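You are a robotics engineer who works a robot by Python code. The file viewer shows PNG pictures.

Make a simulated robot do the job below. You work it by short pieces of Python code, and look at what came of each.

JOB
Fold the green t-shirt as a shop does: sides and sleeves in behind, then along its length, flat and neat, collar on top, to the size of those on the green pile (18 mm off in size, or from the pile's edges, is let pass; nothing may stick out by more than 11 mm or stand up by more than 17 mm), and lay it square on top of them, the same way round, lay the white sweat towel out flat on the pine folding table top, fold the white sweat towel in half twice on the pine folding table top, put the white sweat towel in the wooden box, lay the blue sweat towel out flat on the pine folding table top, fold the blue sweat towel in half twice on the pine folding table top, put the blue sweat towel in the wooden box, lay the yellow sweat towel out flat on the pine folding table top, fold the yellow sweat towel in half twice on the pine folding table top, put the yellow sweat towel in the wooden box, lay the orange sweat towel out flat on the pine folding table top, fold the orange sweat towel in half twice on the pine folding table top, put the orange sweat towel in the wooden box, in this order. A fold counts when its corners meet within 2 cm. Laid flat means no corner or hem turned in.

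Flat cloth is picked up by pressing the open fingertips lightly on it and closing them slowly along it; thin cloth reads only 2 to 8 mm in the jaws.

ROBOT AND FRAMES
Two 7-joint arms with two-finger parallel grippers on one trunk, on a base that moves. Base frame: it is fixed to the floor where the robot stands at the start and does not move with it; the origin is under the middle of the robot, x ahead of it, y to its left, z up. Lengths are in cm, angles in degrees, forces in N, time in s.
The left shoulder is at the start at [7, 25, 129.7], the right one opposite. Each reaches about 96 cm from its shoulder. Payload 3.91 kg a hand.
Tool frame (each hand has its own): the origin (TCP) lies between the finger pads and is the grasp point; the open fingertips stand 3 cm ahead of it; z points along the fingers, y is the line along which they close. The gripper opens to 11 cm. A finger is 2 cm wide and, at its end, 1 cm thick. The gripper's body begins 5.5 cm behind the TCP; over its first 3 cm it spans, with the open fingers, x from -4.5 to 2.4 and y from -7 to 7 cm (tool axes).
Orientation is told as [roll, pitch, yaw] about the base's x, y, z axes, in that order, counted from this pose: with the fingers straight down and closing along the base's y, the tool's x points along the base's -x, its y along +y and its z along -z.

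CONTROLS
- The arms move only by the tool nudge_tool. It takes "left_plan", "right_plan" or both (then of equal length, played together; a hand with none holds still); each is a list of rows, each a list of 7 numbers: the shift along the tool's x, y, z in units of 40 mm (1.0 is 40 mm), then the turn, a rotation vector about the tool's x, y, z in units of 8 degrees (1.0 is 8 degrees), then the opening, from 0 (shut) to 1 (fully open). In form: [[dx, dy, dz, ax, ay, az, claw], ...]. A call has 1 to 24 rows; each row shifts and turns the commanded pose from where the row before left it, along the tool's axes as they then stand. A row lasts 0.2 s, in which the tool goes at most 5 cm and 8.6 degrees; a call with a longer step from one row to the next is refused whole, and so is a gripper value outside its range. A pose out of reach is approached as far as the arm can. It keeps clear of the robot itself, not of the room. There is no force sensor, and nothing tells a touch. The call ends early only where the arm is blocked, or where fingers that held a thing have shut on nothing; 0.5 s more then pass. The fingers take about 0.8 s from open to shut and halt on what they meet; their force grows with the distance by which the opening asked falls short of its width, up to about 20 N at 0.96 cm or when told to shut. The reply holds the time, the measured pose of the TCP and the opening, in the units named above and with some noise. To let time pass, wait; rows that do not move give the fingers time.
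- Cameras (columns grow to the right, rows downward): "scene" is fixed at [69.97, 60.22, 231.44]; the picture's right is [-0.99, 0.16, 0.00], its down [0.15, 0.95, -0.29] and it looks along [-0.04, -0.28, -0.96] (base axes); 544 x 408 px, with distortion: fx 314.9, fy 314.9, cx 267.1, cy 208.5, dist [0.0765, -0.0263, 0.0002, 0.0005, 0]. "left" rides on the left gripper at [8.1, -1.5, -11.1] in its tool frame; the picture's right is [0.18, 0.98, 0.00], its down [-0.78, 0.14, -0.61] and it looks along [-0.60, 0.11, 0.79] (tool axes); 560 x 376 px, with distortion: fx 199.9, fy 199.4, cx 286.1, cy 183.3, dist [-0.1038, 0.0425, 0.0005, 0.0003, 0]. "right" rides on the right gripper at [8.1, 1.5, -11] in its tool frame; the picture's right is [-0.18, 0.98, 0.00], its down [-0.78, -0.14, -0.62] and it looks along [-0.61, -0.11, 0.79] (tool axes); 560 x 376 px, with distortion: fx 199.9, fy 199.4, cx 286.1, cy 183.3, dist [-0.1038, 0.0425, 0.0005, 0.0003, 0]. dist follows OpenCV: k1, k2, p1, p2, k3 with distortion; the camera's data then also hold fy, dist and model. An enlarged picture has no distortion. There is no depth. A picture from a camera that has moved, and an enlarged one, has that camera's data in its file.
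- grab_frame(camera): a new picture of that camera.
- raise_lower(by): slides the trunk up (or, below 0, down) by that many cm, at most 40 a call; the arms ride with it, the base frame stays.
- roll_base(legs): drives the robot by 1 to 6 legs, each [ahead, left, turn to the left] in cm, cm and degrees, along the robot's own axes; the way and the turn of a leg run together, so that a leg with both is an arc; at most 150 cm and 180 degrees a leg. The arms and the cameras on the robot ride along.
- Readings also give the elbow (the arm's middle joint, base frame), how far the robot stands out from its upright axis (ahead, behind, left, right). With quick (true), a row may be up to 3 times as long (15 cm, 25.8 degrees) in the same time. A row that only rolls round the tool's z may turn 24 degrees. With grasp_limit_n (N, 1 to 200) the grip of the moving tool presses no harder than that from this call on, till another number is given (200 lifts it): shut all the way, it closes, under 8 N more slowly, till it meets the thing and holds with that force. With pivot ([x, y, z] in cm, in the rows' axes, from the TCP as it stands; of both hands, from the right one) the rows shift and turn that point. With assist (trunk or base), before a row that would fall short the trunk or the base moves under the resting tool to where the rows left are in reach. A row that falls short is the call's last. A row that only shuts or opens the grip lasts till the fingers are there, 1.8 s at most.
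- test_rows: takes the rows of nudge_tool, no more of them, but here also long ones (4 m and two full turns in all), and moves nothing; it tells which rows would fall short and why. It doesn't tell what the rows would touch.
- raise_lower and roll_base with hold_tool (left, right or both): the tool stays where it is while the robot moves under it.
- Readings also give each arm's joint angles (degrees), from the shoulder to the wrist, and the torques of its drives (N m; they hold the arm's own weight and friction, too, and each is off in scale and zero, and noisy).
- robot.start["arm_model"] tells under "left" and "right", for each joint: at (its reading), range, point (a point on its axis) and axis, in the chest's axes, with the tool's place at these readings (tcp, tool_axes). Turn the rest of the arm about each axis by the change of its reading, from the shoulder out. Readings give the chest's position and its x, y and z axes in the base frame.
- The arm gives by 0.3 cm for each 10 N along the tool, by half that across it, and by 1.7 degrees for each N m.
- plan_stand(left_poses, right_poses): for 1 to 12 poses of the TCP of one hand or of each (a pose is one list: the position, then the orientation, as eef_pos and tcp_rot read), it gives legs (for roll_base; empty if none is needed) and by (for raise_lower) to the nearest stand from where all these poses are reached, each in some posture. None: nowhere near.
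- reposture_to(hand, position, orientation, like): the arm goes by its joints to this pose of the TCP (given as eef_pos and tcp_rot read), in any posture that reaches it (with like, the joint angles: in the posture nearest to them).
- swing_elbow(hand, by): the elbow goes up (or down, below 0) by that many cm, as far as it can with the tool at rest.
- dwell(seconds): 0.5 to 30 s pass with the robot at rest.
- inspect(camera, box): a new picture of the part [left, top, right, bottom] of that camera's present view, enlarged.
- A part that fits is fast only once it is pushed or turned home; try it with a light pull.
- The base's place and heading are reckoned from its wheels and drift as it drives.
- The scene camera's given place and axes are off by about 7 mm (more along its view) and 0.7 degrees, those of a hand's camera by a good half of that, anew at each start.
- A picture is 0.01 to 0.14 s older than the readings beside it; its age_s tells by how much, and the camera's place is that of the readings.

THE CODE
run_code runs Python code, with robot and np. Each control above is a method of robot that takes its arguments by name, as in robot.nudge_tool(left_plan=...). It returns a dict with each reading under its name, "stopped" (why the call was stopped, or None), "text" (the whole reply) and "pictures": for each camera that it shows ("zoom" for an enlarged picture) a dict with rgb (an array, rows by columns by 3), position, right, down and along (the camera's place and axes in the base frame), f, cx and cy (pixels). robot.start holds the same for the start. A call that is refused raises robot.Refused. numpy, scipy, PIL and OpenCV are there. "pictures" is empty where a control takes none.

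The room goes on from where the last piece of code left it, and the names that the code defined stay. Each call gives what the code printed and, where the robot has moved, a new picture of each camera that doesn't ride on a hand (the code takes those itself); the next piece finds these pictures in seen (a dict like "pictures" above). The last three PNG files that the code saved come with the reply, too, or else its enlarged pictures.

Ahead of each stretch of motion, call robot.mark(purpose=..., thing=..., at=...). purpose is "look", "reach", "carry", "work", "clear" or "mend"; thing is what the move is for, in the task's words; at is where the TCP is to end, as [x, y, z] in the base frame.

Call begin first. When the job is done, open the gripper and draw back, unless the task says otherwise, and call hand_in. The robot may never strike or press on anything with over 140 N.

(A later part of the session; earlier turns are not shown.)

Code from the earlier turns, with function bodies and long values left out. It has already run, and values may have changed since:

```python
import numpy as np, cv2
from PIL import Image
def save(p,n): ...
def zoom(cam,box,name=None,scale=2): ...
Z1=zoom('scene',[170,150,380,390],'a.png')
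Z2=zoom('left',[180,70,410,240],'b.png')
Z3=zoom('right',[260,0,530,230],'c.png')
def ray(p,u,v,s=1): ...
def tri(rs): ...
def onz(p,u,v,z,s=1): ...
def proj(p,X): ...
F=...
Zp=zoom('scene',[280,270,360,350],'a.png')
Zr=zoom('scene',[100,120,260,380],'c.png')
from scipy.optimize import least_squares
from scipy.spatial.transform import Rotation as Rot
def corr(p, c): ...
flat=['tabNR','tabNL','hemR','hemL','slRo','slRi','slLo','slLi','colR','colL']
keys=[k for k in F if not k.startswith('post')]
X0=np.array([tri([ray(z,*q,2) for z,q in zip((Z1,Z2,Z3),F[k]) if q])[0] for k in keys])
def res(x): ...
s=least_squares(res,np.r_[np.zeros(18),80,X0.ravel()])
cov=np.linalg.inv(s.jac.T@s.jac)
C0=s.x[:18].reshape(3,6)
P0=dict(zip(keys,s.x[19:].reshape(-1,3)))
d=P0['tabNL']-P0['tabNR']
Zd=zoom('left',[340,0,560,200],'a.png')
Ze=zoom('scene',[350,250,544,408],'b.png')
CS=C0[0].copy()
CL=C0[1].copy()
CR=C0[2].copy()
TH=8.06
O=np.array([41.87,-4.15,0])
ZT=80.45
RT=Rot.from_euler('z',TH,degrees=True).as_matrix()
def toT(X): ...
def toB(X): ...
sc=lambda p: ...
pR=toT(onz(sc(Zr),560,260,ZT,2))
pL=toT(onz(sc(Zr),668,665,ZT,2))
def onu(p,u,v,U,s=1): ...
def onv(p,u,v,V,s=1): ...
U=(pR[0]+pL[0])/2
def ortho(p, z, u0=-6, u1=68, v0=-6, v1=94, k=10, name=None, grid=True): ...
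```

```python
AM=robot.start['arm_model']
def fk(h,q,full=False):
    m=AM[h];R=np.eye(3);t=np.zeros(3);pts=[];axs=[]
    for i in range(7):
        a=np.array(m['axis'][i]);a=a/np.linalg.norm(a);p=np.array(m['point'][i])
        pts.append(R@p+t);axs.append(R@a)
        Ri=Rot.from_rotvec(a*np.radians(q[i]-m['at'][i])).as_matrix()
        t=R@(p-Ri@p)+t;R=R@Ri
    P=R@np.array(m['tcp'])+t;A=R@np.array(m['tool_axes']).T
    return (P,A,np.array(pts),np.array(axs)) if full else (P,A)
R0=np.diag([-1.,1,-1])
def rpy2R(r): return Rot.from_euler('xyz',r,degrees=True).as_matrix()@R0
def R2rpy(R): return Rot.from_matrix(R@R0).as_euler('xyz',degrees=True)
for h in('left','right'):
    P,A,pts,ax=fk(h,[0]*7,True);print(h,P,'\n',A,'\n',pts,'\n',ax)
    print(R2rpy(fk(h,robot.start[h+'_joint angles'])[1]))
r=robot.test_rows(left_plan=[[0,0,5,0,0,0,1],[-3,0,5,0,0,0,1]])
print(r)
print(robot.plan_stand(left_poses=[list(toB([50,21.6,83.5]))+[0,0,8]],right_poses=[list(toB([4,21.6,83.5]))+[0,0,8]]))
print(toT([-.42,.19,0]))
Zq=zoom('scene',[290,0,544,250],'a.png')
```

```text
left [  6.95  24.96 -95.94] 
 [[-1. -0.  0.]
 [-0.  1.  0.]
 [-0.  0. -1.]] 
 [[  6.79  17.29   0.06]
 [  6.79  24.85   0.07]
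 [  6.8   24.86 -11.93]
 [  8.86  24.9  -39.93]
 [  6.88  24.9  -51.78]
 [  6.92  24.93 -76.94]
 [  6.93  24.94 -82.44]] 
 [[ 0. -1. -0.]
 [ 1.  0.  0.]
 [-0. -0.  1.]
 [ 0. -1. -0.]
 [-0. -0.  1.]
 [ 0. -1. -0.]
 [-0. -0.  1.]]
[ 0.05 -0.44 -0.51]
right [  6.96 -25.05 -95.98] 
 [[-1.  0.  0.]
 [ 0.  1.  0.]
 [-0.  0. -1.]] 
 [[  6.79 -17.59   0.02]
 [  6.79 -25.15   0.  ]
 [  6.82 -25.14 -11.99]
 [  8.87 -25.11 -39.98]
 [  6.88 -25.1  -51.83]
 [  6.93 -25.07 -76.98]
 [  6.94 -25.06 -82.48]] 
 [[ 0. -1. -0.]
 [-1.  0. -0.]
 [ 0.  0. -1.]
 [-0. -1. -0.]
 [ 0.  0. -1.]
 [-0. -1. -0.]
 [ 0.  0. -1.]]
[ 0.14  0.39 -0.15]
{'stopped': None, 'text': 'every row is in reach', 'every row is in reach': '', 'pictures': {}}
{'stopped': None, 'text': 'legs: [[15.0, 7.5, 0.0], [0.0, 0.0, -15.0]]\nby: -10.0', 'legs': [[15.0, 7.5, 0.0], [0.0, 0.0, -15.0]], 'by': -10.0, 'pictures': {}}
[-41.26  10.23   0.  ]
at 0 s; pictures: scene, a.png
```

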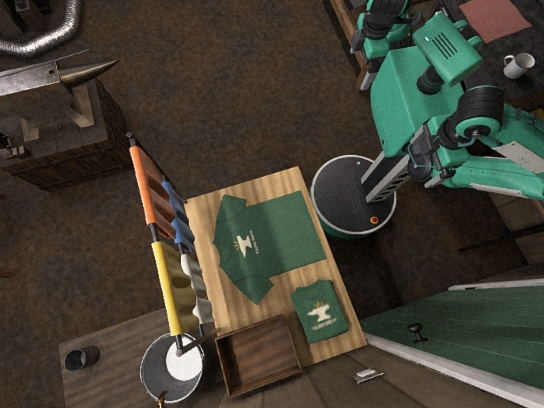

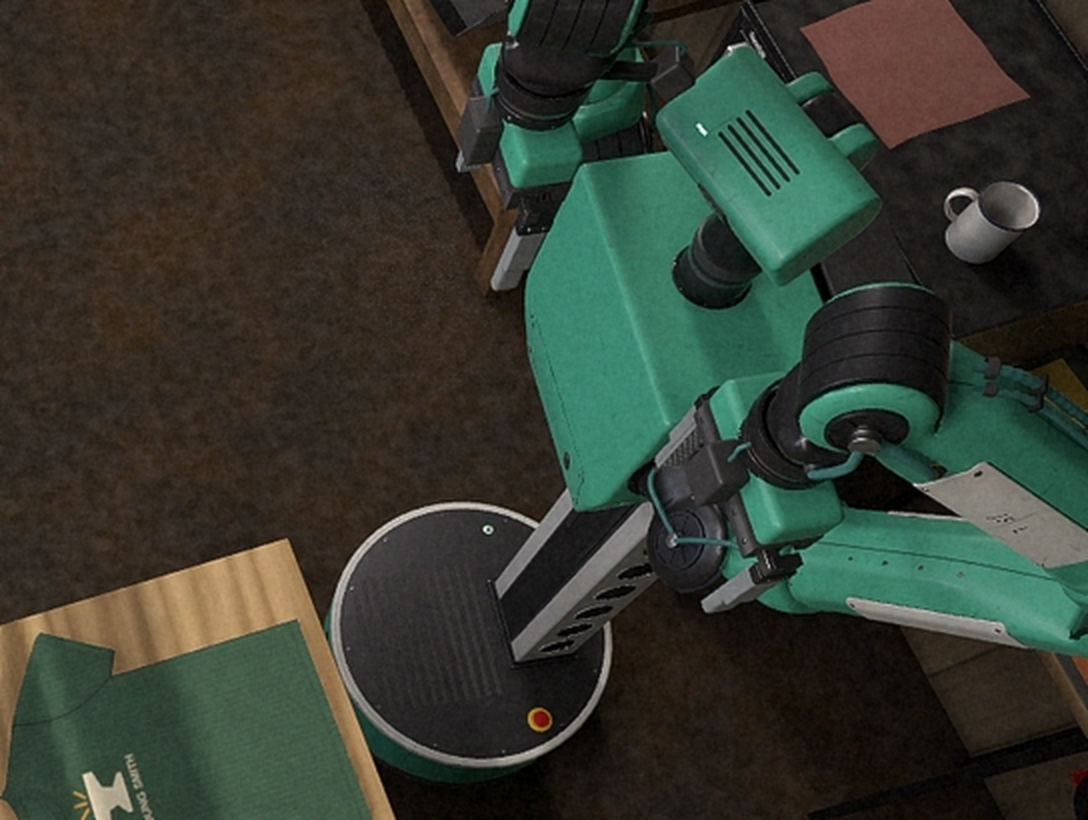

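```python
LIM=np.array(AM['left']['range'])
def RTo(yaw=0,pitch=0,roll=0):
    # tool orientation in table frame. yaw about z; pitch>0: fingers lean to the tool's -x (ahead at yaw 0); roll>0: fingers lean to the tool's +y
    return Rot.from_euler('ZYX',[yaw,-pitch,roll],degrees=True).as_matrix()@R0
def chestT(stand):
    u,v,hd,z=stand
    return np.array([u+.6*np.cos(np.radians(hd)),v,z]),Rot.from_euler('z',hd,degrees=True).as_matrix()
def ik(h,P,A,stand,q0,qp=None,w=0.02,it=60):
    c,Rc=chestT(stand);Pd=Rc.T@(np.array(P,float)-c);Ad=Rc.T@A
    q=np.array(q0,float)
    for i in range(it):
        p,a,pts,ax=fk(h,q,True)
        e=np.r_[Pd-p,Rot.from_matrix(Ad@a.T).as_rotvec()*20]
        J=np.vstack([np.cross(ax,p-pts).T,ax.T*20])
        Jp=J.T@np.linalg.inv(J@J.T+0.5*np.eye(6))
        mid=LIM.mean(1);hw=(LIM[:,1]-LIM[:,0])/2
        x=(q-mid)/hw
        g=-(x**7)*15
        if qp is not None: g=g+(np.array(qp)-q)*w*np.array([1,3,1,0,1,0,0])
        dq=np.degrees(Jp@e)
        if i<it-8: dq=dq+(np.eye(7)-np.linalg.pinv(J)@J)@g
        m=np.abs(dq).max()
        if m>15:dq*=15/m
        q=np.clip(q+dq,LIM[:,0],LIM[:,1])
    p,a,pts,ax=fk(h,q,True)
    return q,np.linalg.norm(Pd-p)+np.linalg.norm(Rot.from_matrix(Ad@a.T).as_rotvec())*20,pts[3]@Rc.T+c
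QN=[10,35,0,85,0,-80,0]
for stand in [(-24,24,0,130),(-24,28,0,130),(-24,28,0,122)]:
  print(stand)
  for h,P,A in [('left',(49.5,21.65,83.5),RTo(0,15)),('right',(4.5,21.65,83.5),RTo(0,0)),
              ('left',(46,52,124),RTo(90,15,-20)),('right',(46,7,124),RTo(90,0,-20)),
              ('left',(10,52,84),RTo(90,15,-40)),('right',(10,7,84),RTo(90,0,-40)),
              ('left',(48,41,83.5),RTo(0,0)),('right',(38,4,83.5),RTo(0,0)),
              ('left',(8,80,110),RTo(0,0,20)),('right',(22,80,110),RTo(0,0,20)),('left',(46,77,90),RTo(0,10))]:
    q,e,el=ik(h,P,A,stand,QN,QN);print(' ',h,P,q.round(),round(e,1),el.round())
print(RTo(90,0,-40)[:,2],RTo(0,15)[:,2])
```

```text
(-24, 24, 0, 130)
  left (49.5, 21.65, 83.5) [ 49.  -7. -46.  45.  21. -75.  38.] 0.0 [ 14.  43. 105.]
  right (4.5, 21.65, 83.5) [  -7.    5.  -46.  121.   -2. -113.   45.] 0.0 [-20.  -3.  90.]
  left (46, 52, 124) [  61.  -19.   19.   90.  -47. -115.   56.] 0.8 [ 18.  36. 113.]
  right (46, 7, 124) [  86.   31.  -66.   89.   69. -100.  -39.] 0.0 [ 18. -20. 128.]
  left (10, 52, 84) [-35.  19. -12. 132. -20. -61. 112.] 0.0 [-37.  61.  98.]
  right (10, 7, 84) [-18.  32. -41. 131. -21. -71. -36.] 0.0 [-26. -21.  97.]
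  left (48, 41, 83.5) [ 45.   6. -30.  53.  25. -92.  19.] 0.0 [ 13.  52. 103.]
  right (38, 4, 83.5) [ 34.  21. -39.  81.  36. -97.  31.] 0.0 [  6. -14. 100.]
  left (8, 80, 110) [ -43.   67.   51.  132.   61. -112.   18.] 0.0 [-26.  86. 119.]
  right (22, 80, 110) [ 79. -23. -76.  31.  71. -76.  79.] 48.6 [ 19.  16. 124.]
  left (46, 77, 90) [ 39.  31.  -6.  59.  29. -89. -11.] 0.0 [  7.  69. 105.]
(-24, 28, 0, 130)
  left (49.5, 21.65, 83.5) [ 53. -12. -50.  37.  22. -72.  40.] 0.0 [ 15.  43. 107.]
  right (4.5, 21.65, 83.5) [  -7.   12.  -44.  125.    4. -112.   47.] 0.0 [-20.  -4.  91.]
  left (46, 52, 124) [  60.  -21.   16.   90.  -47. -115.   60.] 1.4 [ 17.  39. 113.]
  right (46, 7, 124) [  84.   35.  -64.   90.   69. -100.  -42.] 0.0 [ 17. -19. 128.]
  left (10, 52, 84) [-32.  18. -20. 131. -27. -65. 117.] 0.0 [-35.  65.  97.]
  right (10, 7, 84) [-22.  37. -36. 132. -18. -67. -35.] 0.0 [-27. -21.  99.]
  left (48, 41, 83.5) [ 46.   4. -33.  51.  25. -91.  22.] 0.0 [ 13.  54. 104.]
  right (38, 4, 83.5) [ 33.  24. -36.  81.  37. -97.  28.] 0.0 [  5. -12. 100.]
  left (8, 80, 110) [ -42.   70.   46.  137.   64. -112.   26.] 0.0 [-24.  91. 120.]
  right (22, 80, 110) [ 80. -23. -78.  36.  74. -76.  80.] 40.0 [ 19.  20. 124.]
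  left (46, 77, 90) [ 38.  30.  -9.  64.  31. -91.  -5.] 0.0 [  6.  72. 104.]
(-24, 28, 0, 122)
  left (49.5, 21.65, 83.5) [ 55.  -8. -51.  50.  26. -83.  43.] 0.0 [ 17.  46. 101.]
  right (4.5, 21.65, 83.5) [ -22.  -20.  -28.  133.  -31. -115.    6.] 2.0 [-29.  17.  87.]
  left (46, 52, 124) [  72.  -23.   23.   85.  -56. -115.   55.] 4.2 [ 19.  38. 112.]
  right (46, 7, 124) [  96.   34.  -69.   85.   77. -102.  -43.] 0.0 [ 17. -18. 126.]
  left (10, 52, 84) [-29.  19. -20. 143. -24. -78. 112.] 0.0 [-33.  65.  88.]
  right (10, 7, 84) [-20.  37. -32. 144. -12. -79. -41.] 0.0 [-26. -20.  91.]
  left (48, 41, 83.5) [ 51.   9. -41.  61.  36. -99.  29.] 0.0 [15. 58. 98.]
  right (38, 4, 83.5) [ 44.  33. -49.  88.  52. -98.  39.] 0.0 [  8. -18.  98.]
  left (8, 80, 110) [ -48.   76.   66.  136.   77. -115.   28.] 2.3 [-22.  92. 116.]
  right (22, 80, 110) [ 91. -23. -77.  35.  84. -78.  80.] 39.7 [ 19.  20. 123.]
  left (46, 77, 90) [ 43.  37. -18.  70.  41. -96.   1.] 0.0 [  7.  77. 100.]
[ 0.64 -0.   -0.77] [ 0.26  0.   -0.97]
at 0 s; pictures: none, as the robot has not moved
```

```python
robot.mark(purpose='reach',thing='green t-shirt',at=list(toB([4.5,21.65,84])))
r=robot.roll_base(legs=[[16.2,16.0,8.16]])
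print(r['text'])
print(toT(list(r['robot x, y, heading'][:2])+[0]))
LAST=r
for c in('left','right'):
    q=robot.grab_frame(camera=c)['pictures'][c];Image.fromarray(q['rgb']).resize((1120,752),Image.LANCZOS).save(c+'.png')
```

```text
t: 2.4
left_eef_pos: [36.41, 53.34, 160.27]
left_tcp_rot: [-0.1, -0.1, 7.7]
left_opening: 11.0
left_joint angles: [22.4, 147.3, 21.5, 97.8, 158.8, -115.1, 24.3]
left_joint torques: [1.16, 8.56, 4.49, -8.24, -0.04, 0.02, 0.06]
left_elbow: [4.5, 61.69, 161.9]
right_eef_pos: [49.05, 24.73, 159.93]
right_tcp_rot: [0.0, 0.6, 8.0]
right_opening: 11.0
right_joint angles: [160.7, 9.1, -104.9, 76.7, -21.3, 106.0, -111.7]
right_joint torques: [10.7, 4.93, 4.37, -7.76, 0.16, -0.03, 0.09]
right_elbow: [39.8, -9.51, 167.1]
trunk travel left (down, up): [-73.2, 20.8]
robot x, y, heading: [15.01, 16.53, 7.8]
stands out: [40.0, 29.0, 55.0, 37.0]
chest position: [15.49, 16.99, 129.69]
chest axes: [[0.99, 0.1414, -0.002], [-0.1414, 0.99, -0.0016], [0.0018, 0.0018, 1.0]]
[-23.7   24.24   0.  ]
at 2 s; pictures: scene, left.png, right.png
```

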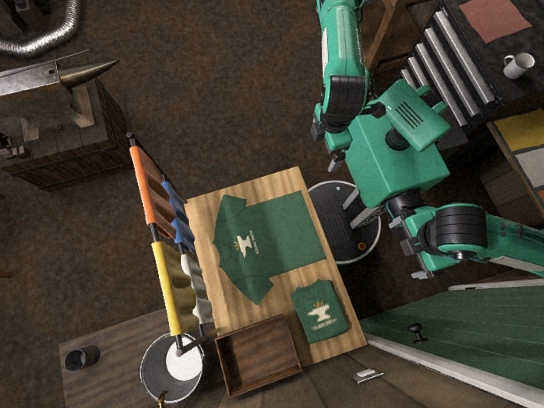

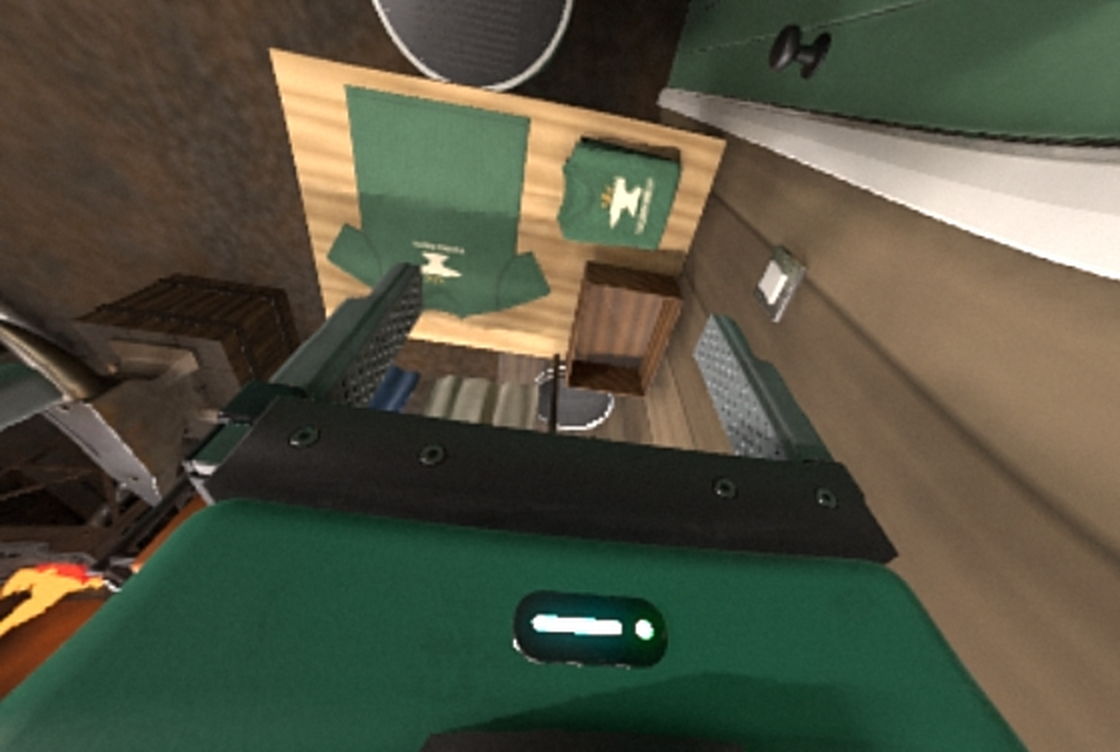

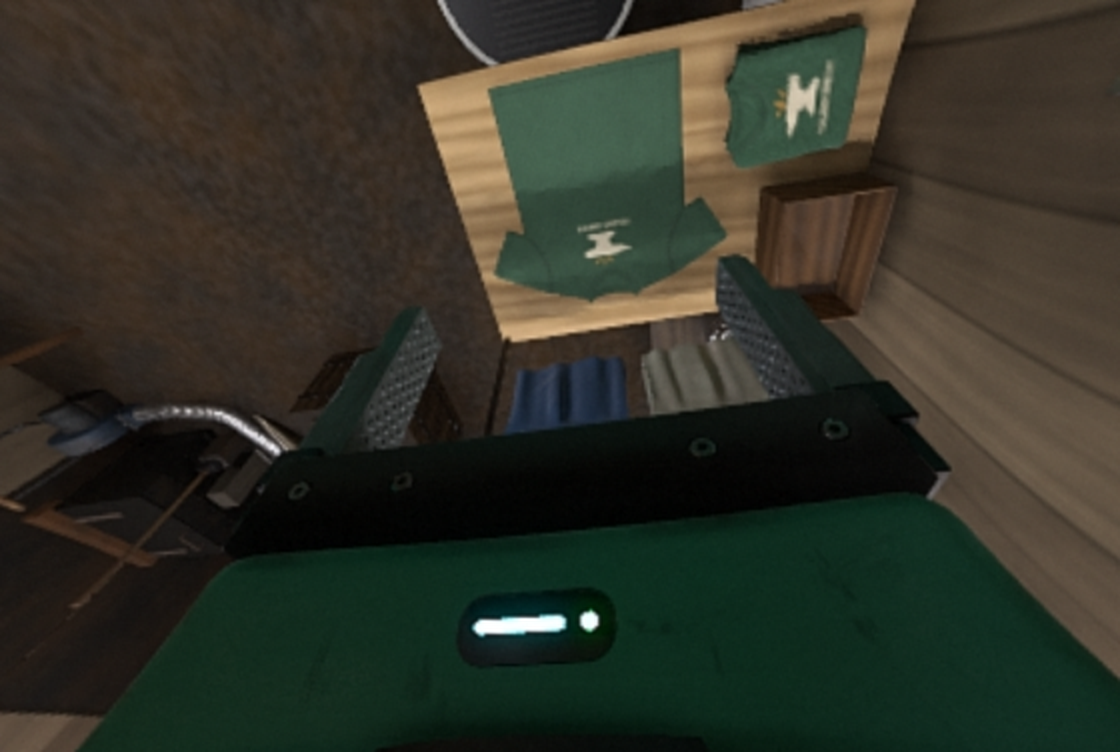

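```python
from scipy import ndimage as ndi
CC={'scene':CS,'left':CL,'right':CR}
def frame(cam): return robot.grab_frame(camera=cam)['pictures'][cam]
def zoomat(cam,XT,fr=None,mag=5,name=None,scale=2):
    fr=fr or frame(cam);H,W=fr['rgb'].shape[:2]
    q=proj(corr(fr,CC[cam]),toB(XT))[0];w,h=W/mag/2,H/mag/2
    if not(3<q[0]<W-3 and 3<q[1]<H-3): return None
    cx=np.clip(q[0],w,W-w);cy=np.clip(q[1],h,H-h)
    return zoom(cam,[int(cx-w),int(cy-h),int(cx+w),int(cy+h)],name,scale)
def corner(z,zc,X,Xa,Xb,L=3.5,srch=1.5):
    g=ndi.gaussian_filter(z['rgb'][...,0].astype(float),1.2)
    X,Xa,Xb=[np.array(a,float) for a in(X,Xa,Xb)]
    off=np.zeros(2);H,W=g.shape
    for it in range(3):
        ls=[]
        for Y in(Xa,Xb):
            d=(Y-X)/np.linalg.norm(Y-X);n=np.array([-d[1],d[0],0])
            pts=[]
            for t in np.linspace(L*(.45 if it==0 else .15),L,25):
                a=proj(zc,toB(X+d*t))[0]+off;b=proj(zc,toB(X+d*t+n*(srch if it==0 else .5)))[0]+off
                ss=np.linspace(-1,1,121);xy=a+np.outer(ss,b-a)
                if xy.min()<0 or xy[:,0].max()>W-1 or xy[:,1].max()>H-1: continue
                v=np.abs(np.gradient(ndi.map_coordinates(np.sqrt(g+10),[xy[:,1],xy[:,0]],order=1)));v=ndi.gaussian_filter1d(v,2)
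                pts.append(xy[v.argmax()])
            if len(pts)<8: return None
            vx,vy,x0,y0=cv2.fitLine(np.float32(pts),cv2.DIST_L1,0,.01,.01).ravel();ls.append((np.array([x0,y0]),np.array([vx,vy])))
        t=np.linalg.solve(np.stack([ls[0][1],-ls[1][1]],1),ls[1][0]-ls[0][0]);c=ls[0][0]+t[0]*ls[0][1]
        off=c-proj(zc,toB(X))[0]
    return c
zs=ZT+.3
FE={'tabNR':([0,0,ZT],[5,0,ZT],[0,5,ZT]),'tabNL':([0,89.47,ZT],[5,89.47,ZT],[0,80,ZT]),
'hemR':([3.2,13.2,zs],[9,13.2,zs],[3.2,19,zs]),'hemL':([3.3,49.4,zs],[9,49.4,zs],[3.3,40,zs]),
'slRo':([41,3.25,zs],[31.1,9.2,zs],[48.7,16,zs]),'slRi':([31.1,9.2,zs],[41,3.25,zs],[32.7,13.1,zs]),
'slLo':([40.7,59.3,zs],[31,53.3,zs],[48.7,46.6,zs]),'slLi':([31,53.3,zs],[40.7,59.3,zs],[32.7,49.4,zs])}
OBS=[]
def collect(cam,names,tag,mag=5):
    fr=frame(cam);tiles=[];out=[]
    for k in names:
        z=zoomat(cam,FE[k][0],fr,mag)
        if z is None: continue
        c=corner(z,corr(z,CC[cam]),*FE[k])
        if c is None: continue
        out.append((tag,cam,k,{a:b for a,b in z.items() if a!='rgb'},c))
        t=cv2.getRectSubPix(z['rgb'],(120,120),(float(c[0]),float(c[1])));t=cv2.resize(t,(240,240),interpolation=cv2.INTER_CUBIC)
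        cv2.drawMarker(t,(120,120),(255,0,0),cv2.MARKER_CROSS,9,1);cv2.putText(t,cam+' '+k,(2,14),0,.5,(255,255,0),1);tiles.append(t)
    return out,tiles
def sheet(tiles,name,n=6):
    while len(tiles)%n: tiles.append(np.zeros_like(tiles[0]))
    Image.fromarray(np.vstack([np.hstack(tiles[i:i+n]) for i in range(0,len(tiles),n)])).save(name)
T=[]
for cam in('scene','left','right'):
    o,t=collect(cam,list(FE),'A');OBS+=o;T+=t
sheet(T,'a.png')
for o in OBS: print(o[1],o[2],toT(onz(corr(o[3],CC[o[1]]),*o[4],FE[o[2]][0][2])))
```

```text
scene tabNR [ 0.1  -0.18 80.45]
scene tabNL [-0.31 89.33 80.45]
scene hemR [ 3.18 12.9  80.75]
scene hemL [ 2.93 49.4  80.75]
scene slRo [41.31  2.99 80.75]
scene slRi [31.    9.3  80.75]
scene slLo [41.04 59.79 80.75]
scene slLi [30.78 53.28 80.75]
left tabNR [-0.04 -0.09 80.45]
left tabNL [-0.15 89.3  80.45]
left hemR [ 3.17 12.87 80.75]
left hemL [ 2.75 49.28 80.75]
left slRo [41.02  2.79 80.75]
left slRi [30.88  9.1  80.75]
left slLo [41.07 59.48 80.75]
left slLi [30.84 53.04 80.75]
right tabNR [-0.18 -0.29 80.45]
right hemR [ 2.75 12.82 80.75]
right hemL [ 2.83 49.41 80.75]
right slRo [41.1   2.74 80.75]
right slRi [30.87  9.13 80.75]
right slLo [41.12 59.43 80.75]
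right slLi [30.89 53.14 80.75]
at 2 s; pictures: a.png
```

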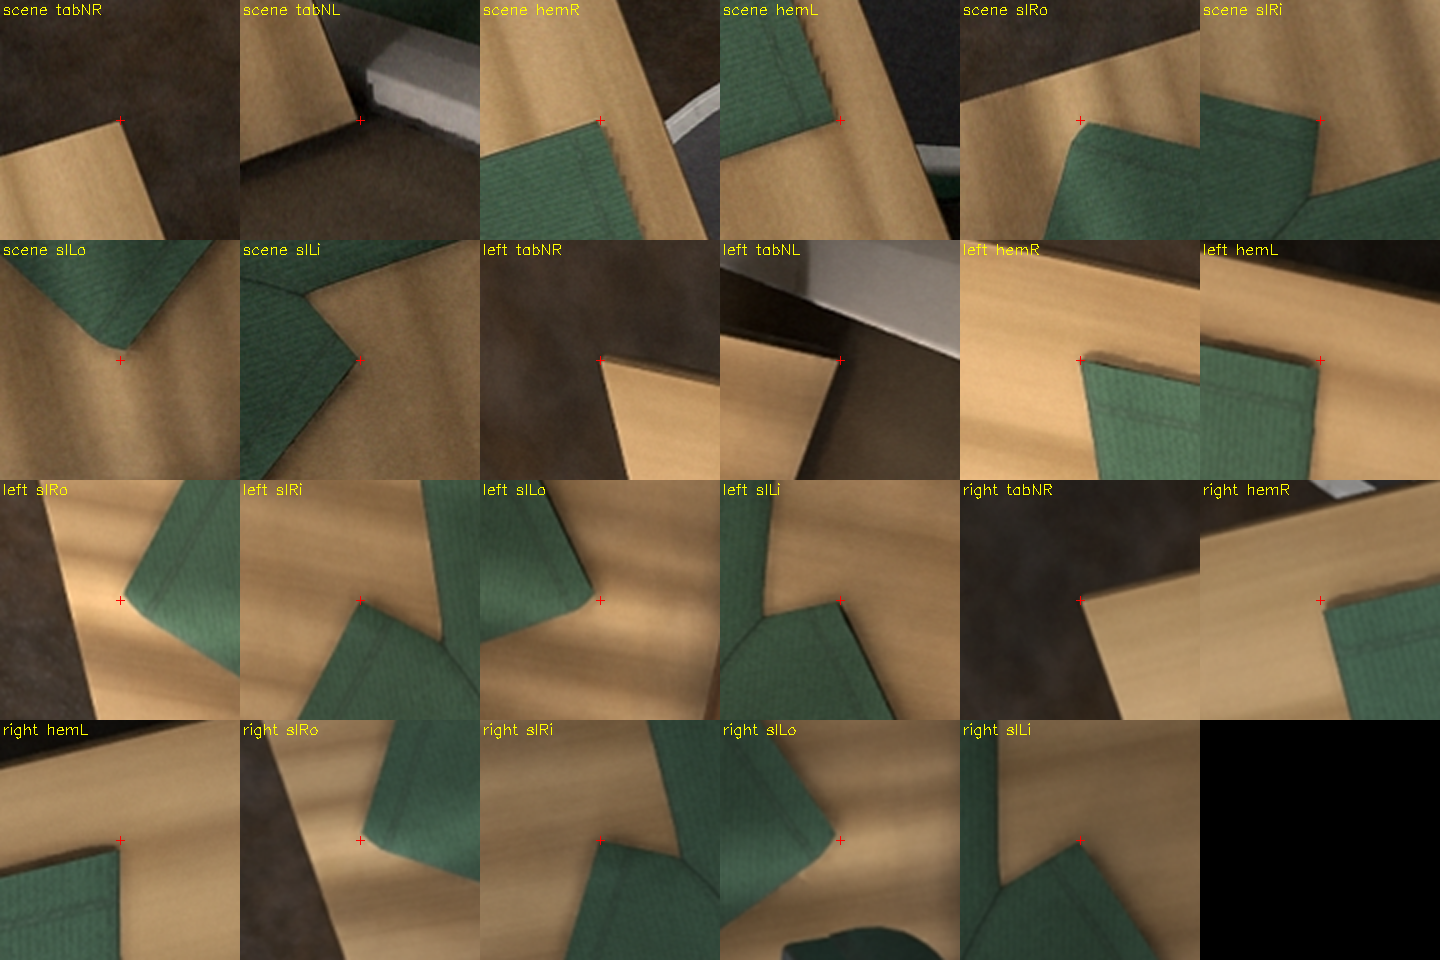

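```python
print('foot R',toT(onz(corr(Z2,CL),312,14,0,2)),toT(onz(corr(Z3,CR),196,228,0,2)))
print('foot L',toT(onz(corr(Z2,CL),788,34,0,2)))
print('door foot',toT(onz(corr(Zd,CL),232,168,0,2)),toT(onz(corr(Zd,CL),262,30,0,2)),'frame',toT(onz(corr(Zd,CL),209,238,0,2)))
z=zoom('scene',[280,150,420,290],'a.png')
z2=zoom('right',[190,0,400,120],'b.png')
for zz in (20,25,30):
    print(zz,[toT(onz(corr(Z3,CR),*q,zz,2)) for q in[(160,140),(0,25),(305,0)]])
```

```text
foot R [4.71 2.19 0.  ] [3.84 2.16 0.  ]
foot L [ 4.67 87.66  0.  ]
door foot [-17.38  90.47   0.  ] [-37.17  90.52   0.  ] frame [-5.74 88.84  0.  ]
20 [array([-14.54,   1.38,  20.  ]), array([-39.2 , -19.94,  20.  ]), array([-24.85,  33.05,  20.  ])]
25 [array([-14.51,   1.69,  25.  ]), array([-38.35, -18.92,  25.  ]), array([-24.47,  32.31,  25.  ])]
30 [array([-14.47,   2.01,  30.  ]), array([-37.5 , -17.91,  30.  ]), array([-24.1 ,  31.57,  30.  ])]
at 2 s; pictures: a.png, b.png
```

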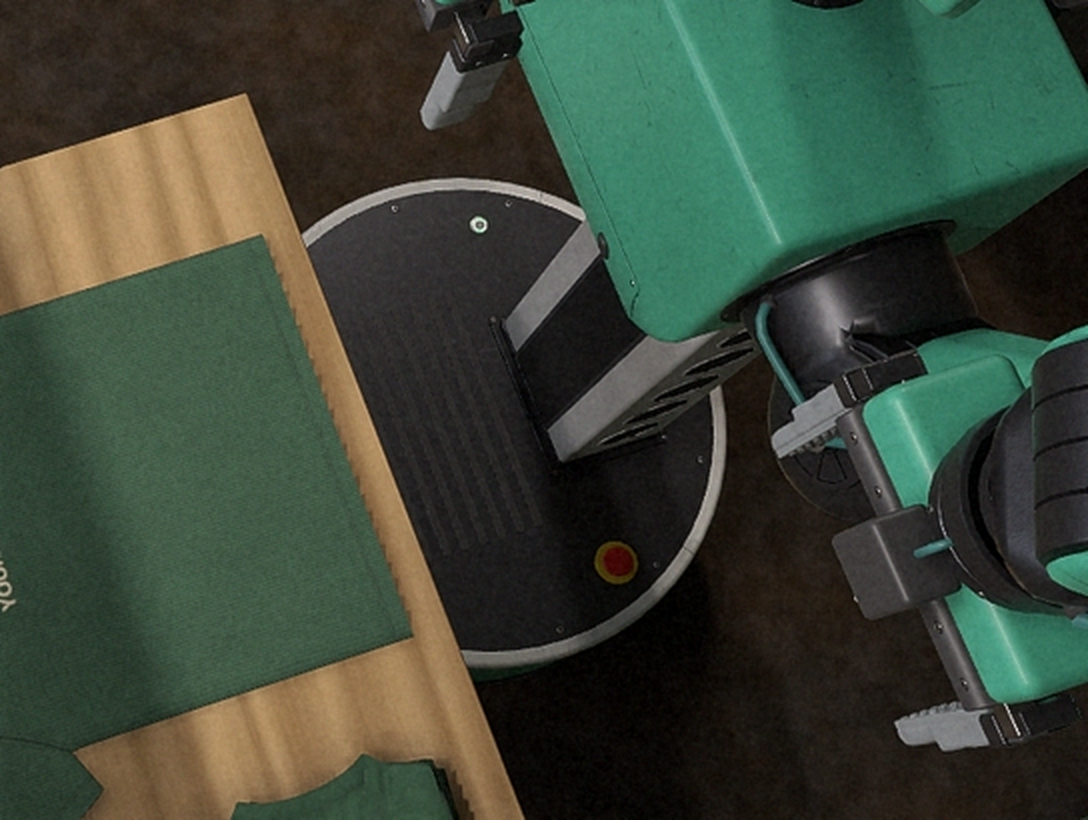

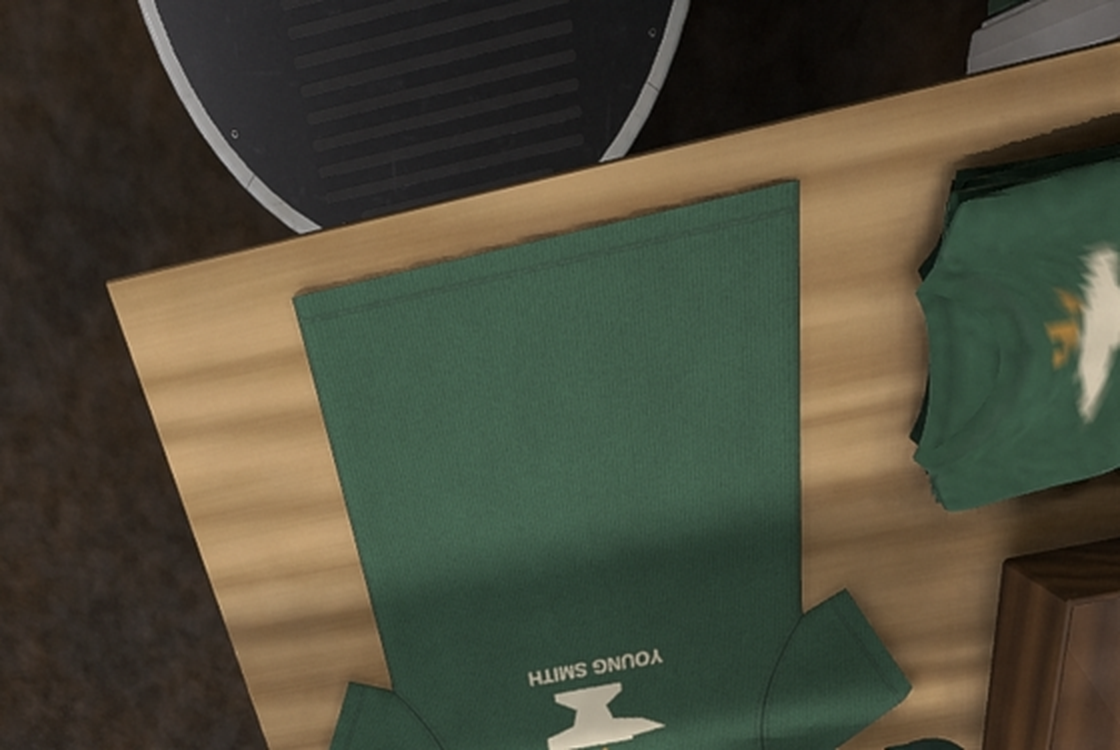

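```python
robot.mark(purpose='reach',thing='green t-shirt',at=list(toB([4.5,21.65,84])))
r=robot.roll_base(legs=[[-2.8,-11.2,0]]);LAST=r
def standT(r=None):
    r=r or LAST
    p=toT(list(r['robot x, y, heading'][:2])+[0]);return (p[0],p[1],r['robot x, y, heading'][2]-TH,r['chest position'][2])
print(r['stopped'],standT())
def corner(z,zc,X,Xa,Xb,L=3.5,srch=1.5):
    I=ndi.gaussian_filter(z['rgb'].astype(float),(1.2,1.2,0))
    g=(I[...,1]-I[...,0])/(I[...,1]+I[...,0]+8) if X[2]>ZT+.1 else np.sqrt(I[...,0]+10)
    X,Xa,Xb=[np.array(a,float) for a in(X,Xa,Xb)]
    off=np.zeros(2);H,W=g.shape
    for it in range(3):
        ls=[]
        for Y in(Xa,Xb):
            d=(Y-X)/np.linalg.norm(Y-X);n=np.array([-d[1],d[0],0])
            pts=[]
            for t in np.linspace(L*(.45 if it==0 else .15),L,25):
                a=proj(zc,toB(X+d*t))[0]+off;b=proj(zc,toB(X+d*t+n*(srch if it==0 else .5)))[0]+off
                ss=np.linspace(-1,1,121);xy=a+np.outer(ss,b-a)
                if xy.min()<0 or xy[:,0].max()>W-1 or xy[:,1].max()>H-1: continue
                v=np.abs(np.gradient(ndi.map_coordinates(g,[xy[:,1],xy[:,0]],order=1)));v=ndi.gaussian_filter1d(v,2)
                pts.append(xy[v.argmax()])
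            if len(pts)<8: return None
            vx,vy,x0,y0=cv2.fitLine(np.float32(pts),cv2.DIST_L1,0,.01,.01).ravel();ls.append((np.array([x0,y0]),np.array([vx,vy])))
        t=np.linalg.solve(np.stack([ls[0][1],-ls[1][1]],1),ls[1][0]-ls[0][0]);c=ls[0][0]+t[0]*ls[0][1]
        off=c-proj(zc,toB(X))[0]
    return c
OBS=[];T=[]
for cam in('scene','left','right'):
    o,t=collect(cam,list(FE),'B');OBS+=o;T+=t
sheet(T,'a.png')
for o in OBS: print(o[1],o[2],toT(onz(corr(o[3],CC[o[1]]),*o[4],FE[o[2]][0][2])))
st=standT()
for h,P,A in [('left',(49,21.65,83.5),RTo(0,15)),('left',(44,21.65,98),RTo(0,15)),('right',(4.5,21.65,83.5),RTo(0,0)),('right',(4.5,21.65,95),RTo(0,0)),
              ('left',(46,52,124),RTo(90,15,-20)),('right',(46,7,124),RTo(90,0,-20)),
              ('left',(10,52,84),RTo(90,15,-40)),('right',(10,7,84),RTo(90,0,-40)),
              ('left',(48,41,83.5),RTo(0,0)),('right',(38,4,83.5),RTo(0,0))]:
    q,e,el=ik(h,P,A,st,QN,[10,50,-30,85,0,-80,0],w=.05);print(' ',h,P,q.round(),round(e,1),el.round())
```

```text
None (np.float64(-26.083247839567537), np.float64(13.439895168478634), 0.2400000000000002, 129.73)
scene tabNR [ 0.11 -0.17 80.45]
scene tabNL [-0.31 89.34 80.45]
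scene hemR [ 3.27 13.01 80.75]
scene hemL [ 3.08 49.32 80.75]
scene slRo [41.29  3.07 80.75]
scene slRi [31.1   9.29 80.75]
scene slLo [41.02 59.67 80.75]
scene slLi [30.89 53.26 80.75]
left tabNR [ 0.06 -0.05 80.45]
left tabNL [-0.   89.37 80.45]
left hemR [ 3.26 12.99 80.75]
left hemL [ 3.19 49.26 80.75]
left slRo [41.04  2.97 80.75]
left slRi [31.07  9.19 80.75]
left slLo [41.17 59.4  80.75]
left slLi [31.11 53.07 80.75]
right tabNR [-0.01 -0.13 80.45]
right hemR [ 3.26 13.09 80.75]
right hemL [ 3.26 49.45 80.75]
right slRo [41.21  2.95 80.75]
right slRi [31.14  9.3  80.75]
right slLo [41.13 59.41 80.75]
right slLi [31.11 53.16 80.75]
  left (49, 21.65, 83.5) [ 48.   4. -46.  53.  27. -76.  33.] 0.0 [ 12.  40. 104.]
  left (44, 21.65, 98) [ 54.  14. -52.  80.  38. -95.  45.] 0.0 [ 13.  47. 108.]
  right (4.5, 21.65, 83.5) [  28.    7.  -79.  107.   30. -105.   86.] 0.0 [  1. -14.  95.]
  right (4.5, 21.65, 95) [  53.    5.  -88.  117.   56. -105.  107.] 0.0 [ 13. -13. 106.]
  left (46, 52, 124) [  74.   40.  -46.   84.   47. -110.  110.] 0.0 [ 12.  63. 123.]
  right (46, 7, 124) [  83.   15.  -60.   78.   59. -104.  -38.] 0.0 [ 20. -20. 126.]
  left (10, 52, 84) [-36.  41.  -6. 128.  -7. -56. 126.] 0.0 [-35.  65. 104.]
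  right (10, 7, 84) [  2.  25. -63. 124. -24. -86. -24.] 0.0 [-16. -27.  93.]
  left (48, 41, 83.5) [ 49.  15. -34.  47.  34. -88.  12.] 0.0 [ 12.  48. 106.]
  right (38, 4, 83.5) [ 43.  13. -51.  72.  39. -94.  41.] 0.0 [  9. -19. 102.]
at 4 s; pictures: scene, a.png
```

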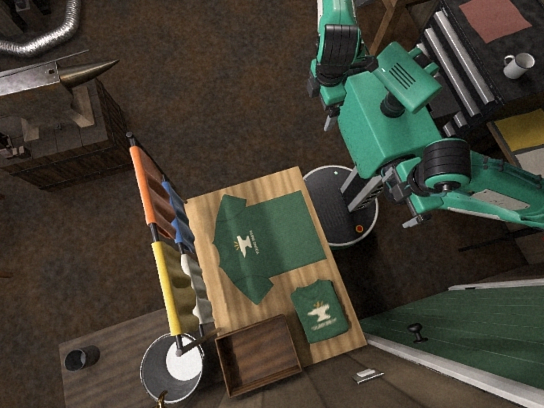

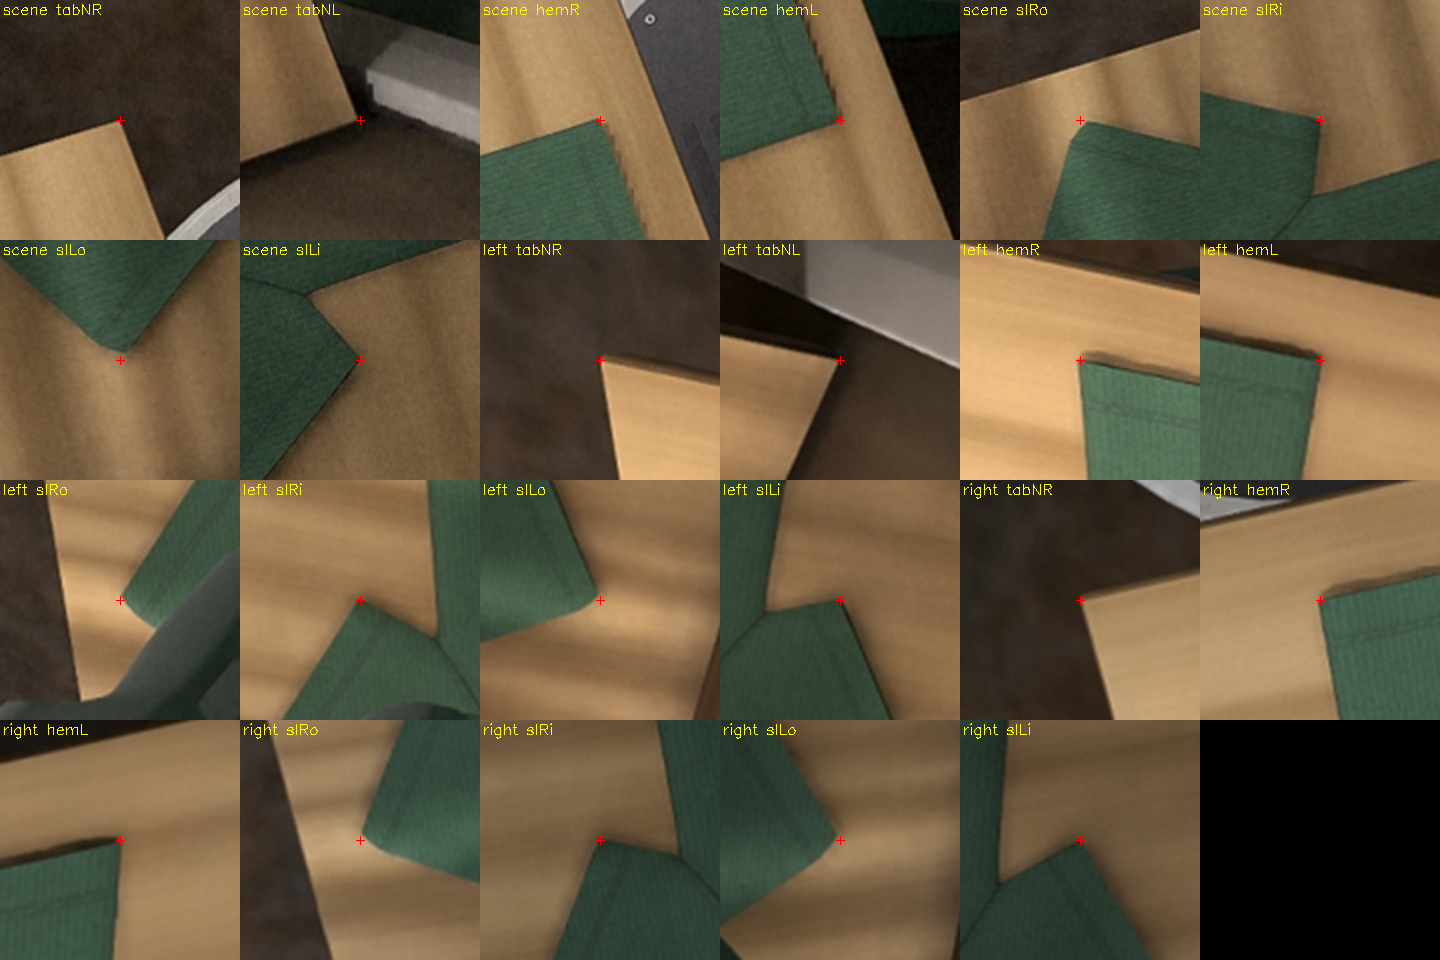

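```python
def jpath(h,q0,q1,st,n=9):
    c,Rc=chestT(st)
    for s in np.linspace(0,1,n):
        q=np.array(q0)*(1-s)+np.array(q1)*s;p,a,pts,ax=fk(h,q,True)
        print(round(s,2),'tcp',(Rc@p+c).round(),'wrist',(Rc@pts[5]+c).round(),'elbow',(Rc@pts[3]+c).round())
qR,e,el=ik('right',(6,21.65,97),RTo(0,0),st,QN,[10,70,-30,85,0,-80,0],w=.05);print(qR,e,el)
jpath('right',LAST['right_joint angles'],qR,st)
qL,e,el=ik('left',(44,21.65,98),RTo(0,15),st,QN,[10,70,-30,85,0,-80,0],w=.05);print(qL,e,el)
jpath('left',LAST['left_joint angles'],qL,st)
```

```text
[  56.99    5.56  -87.03  117.15   60.02 -103.88  107.25] 5.217281179770363e-14 [ 15.06 -13.4  108.09]
0.0 tcp [  9.  16. 160.] wrist [  9.  16. 179.] elbow [ -5. -16. 167.]
0.12 tcp [ 11.  26. 153.] wrist [ 16.  18. 170.] elbow [  3. -16. 163.]
0.25 tcp [ 14.  34. 149.] wrist [ 21.  20. 159.] elbow [ 10. -15. 158.]
0.38 tcp [ 18.  39. 145.] wrist [ 23.  21. 149.] elbow [ 15. -15. 151.]
0.5 tcp [ 23.  41. 138.] wrist [ 22.  22. 140.] elbow [ 19. -15. 143.]
0.62 tcp [ 26.  40. 127.] wrist [ 20.  23. 131.] elbow [ 21. -14. 134.]
0.75 tcp [ 24.  36. 114.] wrist [ 16.  23. 125.] elbow [ 21. -14. 125.]
0.88 tcp [ 16.  30. 103.] wrist [ 11.  22. 119.] elbow [ 19. -14. 116.]
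1.0 tcp [ 6. 22. 97.] wrist [  6.  22. 116.] elbow [ 15. -13. 108.]
[ 56.43  16.39 -57.06  79.69  42.31 -92.88  47.74] 2.0895560124217054e-14 [ 14.17  48.15 109.29]
0.0 tcp [ -0.  46. 160.] wrist [ -0.  46. 179.] elbow [-30.  59. 162.]
0.12 tcp [  4.  60. 156.] wrist [  1.  62. 175.] elbow [-29.  68. 154.]
0.25 tcp [  9.  70. 147.] wrist [  5.  74. 165.] elbow [-26.  75. 145.]
0.38 tcp [ 15.  75. 135.] wrist [ 12.  80. 153.] elbow [-20.  78. 135.]
0.5 tcp [ 23.  73. 122.] wrist [ 21.  79. 140.] elbow [-13.  78. 126.]
0.62 tcp [ 31.  66. 110.] wrist [ 30.  71. 128.] elbow [ -6.  74. 118.]
0.75 tcp [ 38.  54. 102.] wrist [ 37.  58. 121.] elbow [  2.  68. 113.]
0.88 tcp [42. 39. 98.] wrist [ 41.  40. 117.] elbow [  9.  59. 110.]
1.0 tcp [44. 22. 98.] wrist [ 39.  22. 116.] elbow [ 14.  48. 109.]
at 4 s; pictures: none, as the robot has not moved
```

```python
def pose(h,r=None):
    r=r or LAST
    return toT(r[h+'_eef_pos']),RT.T@rpy2R(r[h+'_tcp_rot'])
def ypr(A):
    e=Rot.from_matrix(A@R0).as_euler('ZYX',degrees=True);return np.array([e[0],-e[1],e[2]])
def show(r=None):
    r=r or LAST
    print('t',r['t'],'stopped',r['stopped'],'chest z',r['chest position'][2])
    for h in('left','right'):
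        P,A=pose(h,r);print(' ',h,P,ypr(A).round(1),'open',r[h+'_opening'],'q',np.round(r[h+'_joint angles']),'el',toT(r[h+'_elbow']).round(),'tq',r[h+'_joint torques'])
def repo(h,P,A,q):
    global LAST
    LAST=robot.reposture_to(hand=h,position=[float(x) for x in toB(P)],orientation=[float(x) for x in R2rpy(RT@A)],like=[float(x) for x in q]);return LAST
robot.mark(purpose='reach',thing='green t-shirt',at=list(toB([6,21.65,97])))
repo('right',(6,21.65,97),RTo(0,0),qR);show()
robot.mark(purpose='reach',thing='green t-shirt',at=list(toB([44,21.65,98])))
try:
    repo('left',(44,21.65,98),RTo(0,15),qL);show()
except robot.Refused as e: print(e)
def hands():
    ims=[frame(c)['rgb'] for c in('left','right')]
    for c,i in zip(('left','right'),ims): Image.fromarray(i).resize((1120,752),Image.LANCZOS).save(c+'.png')
hands()
```

```text
t 10.1 stopped None chest z 129.81
  left [ -0.26  46.79 160.3 ] [-0.3  0.1  0. ] open 11.0 q [  22.  147.   22.   98.  159. -115.   24.] el [-31.  60. 162.] tq [0.62, 8.63, 4.42, -8.63, -0.14, 0.05, 0.04]
  right [ 6.03 21.66 97.02] [ 0.   0.1 -0.2] open 11.0 q [  61.    6.  -90.  117.   62. -101.  108.] el [ 16. -14. 110.] tq [16.72, -4.04, 8.49, 3.68, 0.05, 0.15, 0.1]
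t 16.7 stopped None chest z 129.61
  left [44.01 21.68 97.98] [ 0.  15.  -0.1] open 11.0 q [ 56.  16. -56.  80.  42. -93.  47.] el [ 14.  48. 109.] tq [21.29, -0.96, 8.72, 7.03, -0.38, 0.45, 0.01]
  right [ 6.02 21.63 97.02] [ 0.   0.1 -0.2] open 11.0 q [  61.    6.  -89.  118.   62. -101.  109.] el [ 16. -13. 110.] tq [16.67, -3.96, 9.07, 3.93, 0.1, 0.05, -0.01]
at 17 s; pictures: scene, left.png, right.png
```

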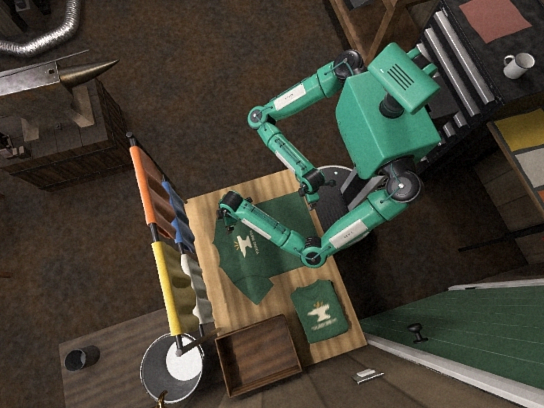

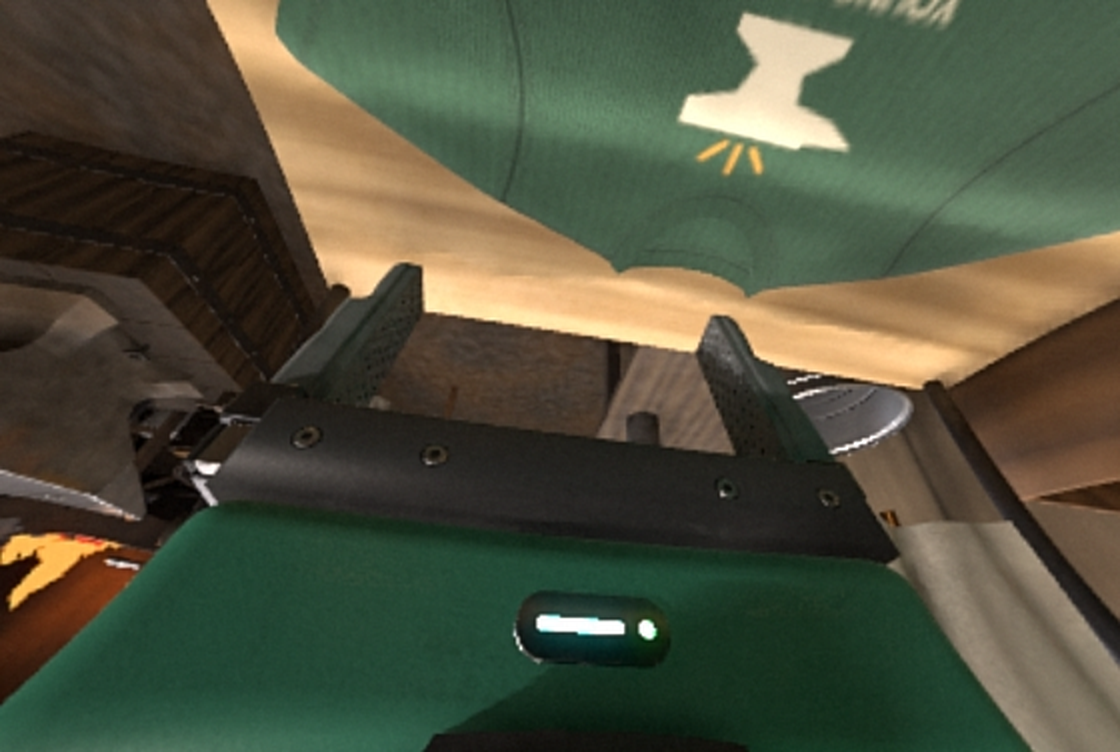

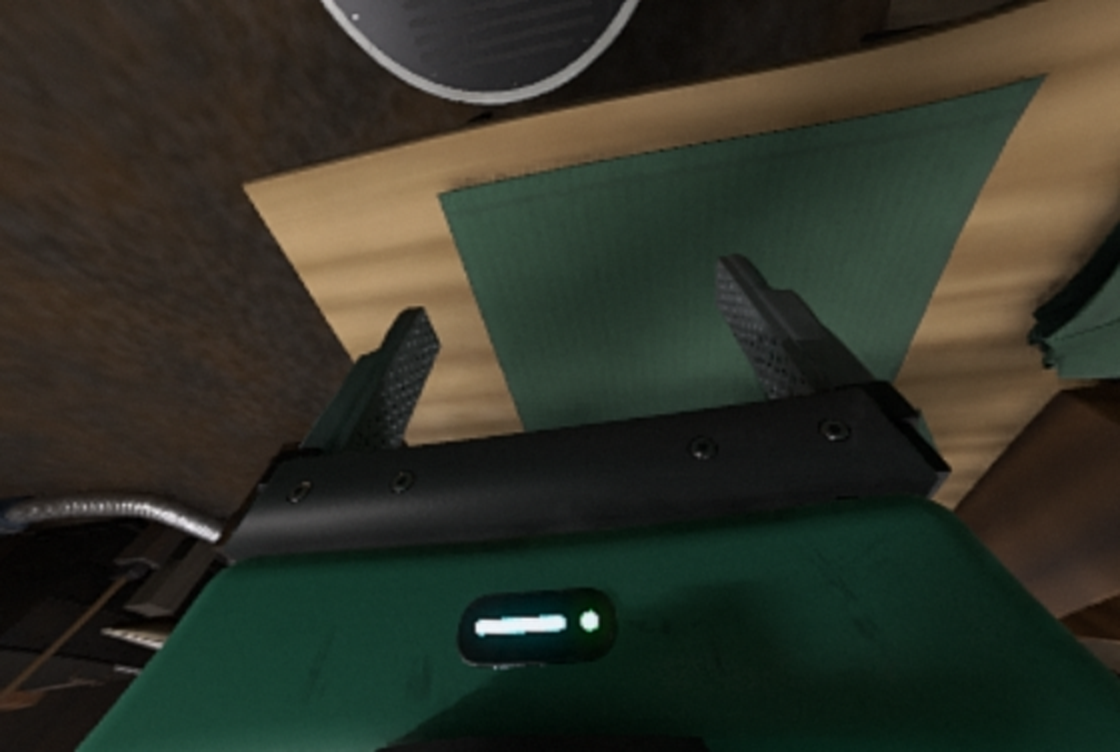

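```python
T=[]
o,t=collect('right',['tabNR','hemR','hemL'],'C',mag=3);OBS+=o;T+=t
o2,t=collect('left',['slRo'],'C',mag=3);OBS+=o2;T+=t
for a in o+o2: print(a[1],a[2],toT(onz(corr(a[3],CC[a[1]]),*a[4],FE[a[2]][0][2])))
z=zoomat('right',[3.2,14.5,zs],mag=6,name='a.png')
Zcol=zoomat('left',[50,31,zs],mag=4,name='b.png')
sheet(T,'c.png',4)
```

```text
right tabNR [ 0.39 -0.05 80.45]
right hemR [ 3.62 13.1  80.75]
right hemL [ 3.63 49.39 80.75]
at 17 s; pictures: a.png, b.png, c.png
```

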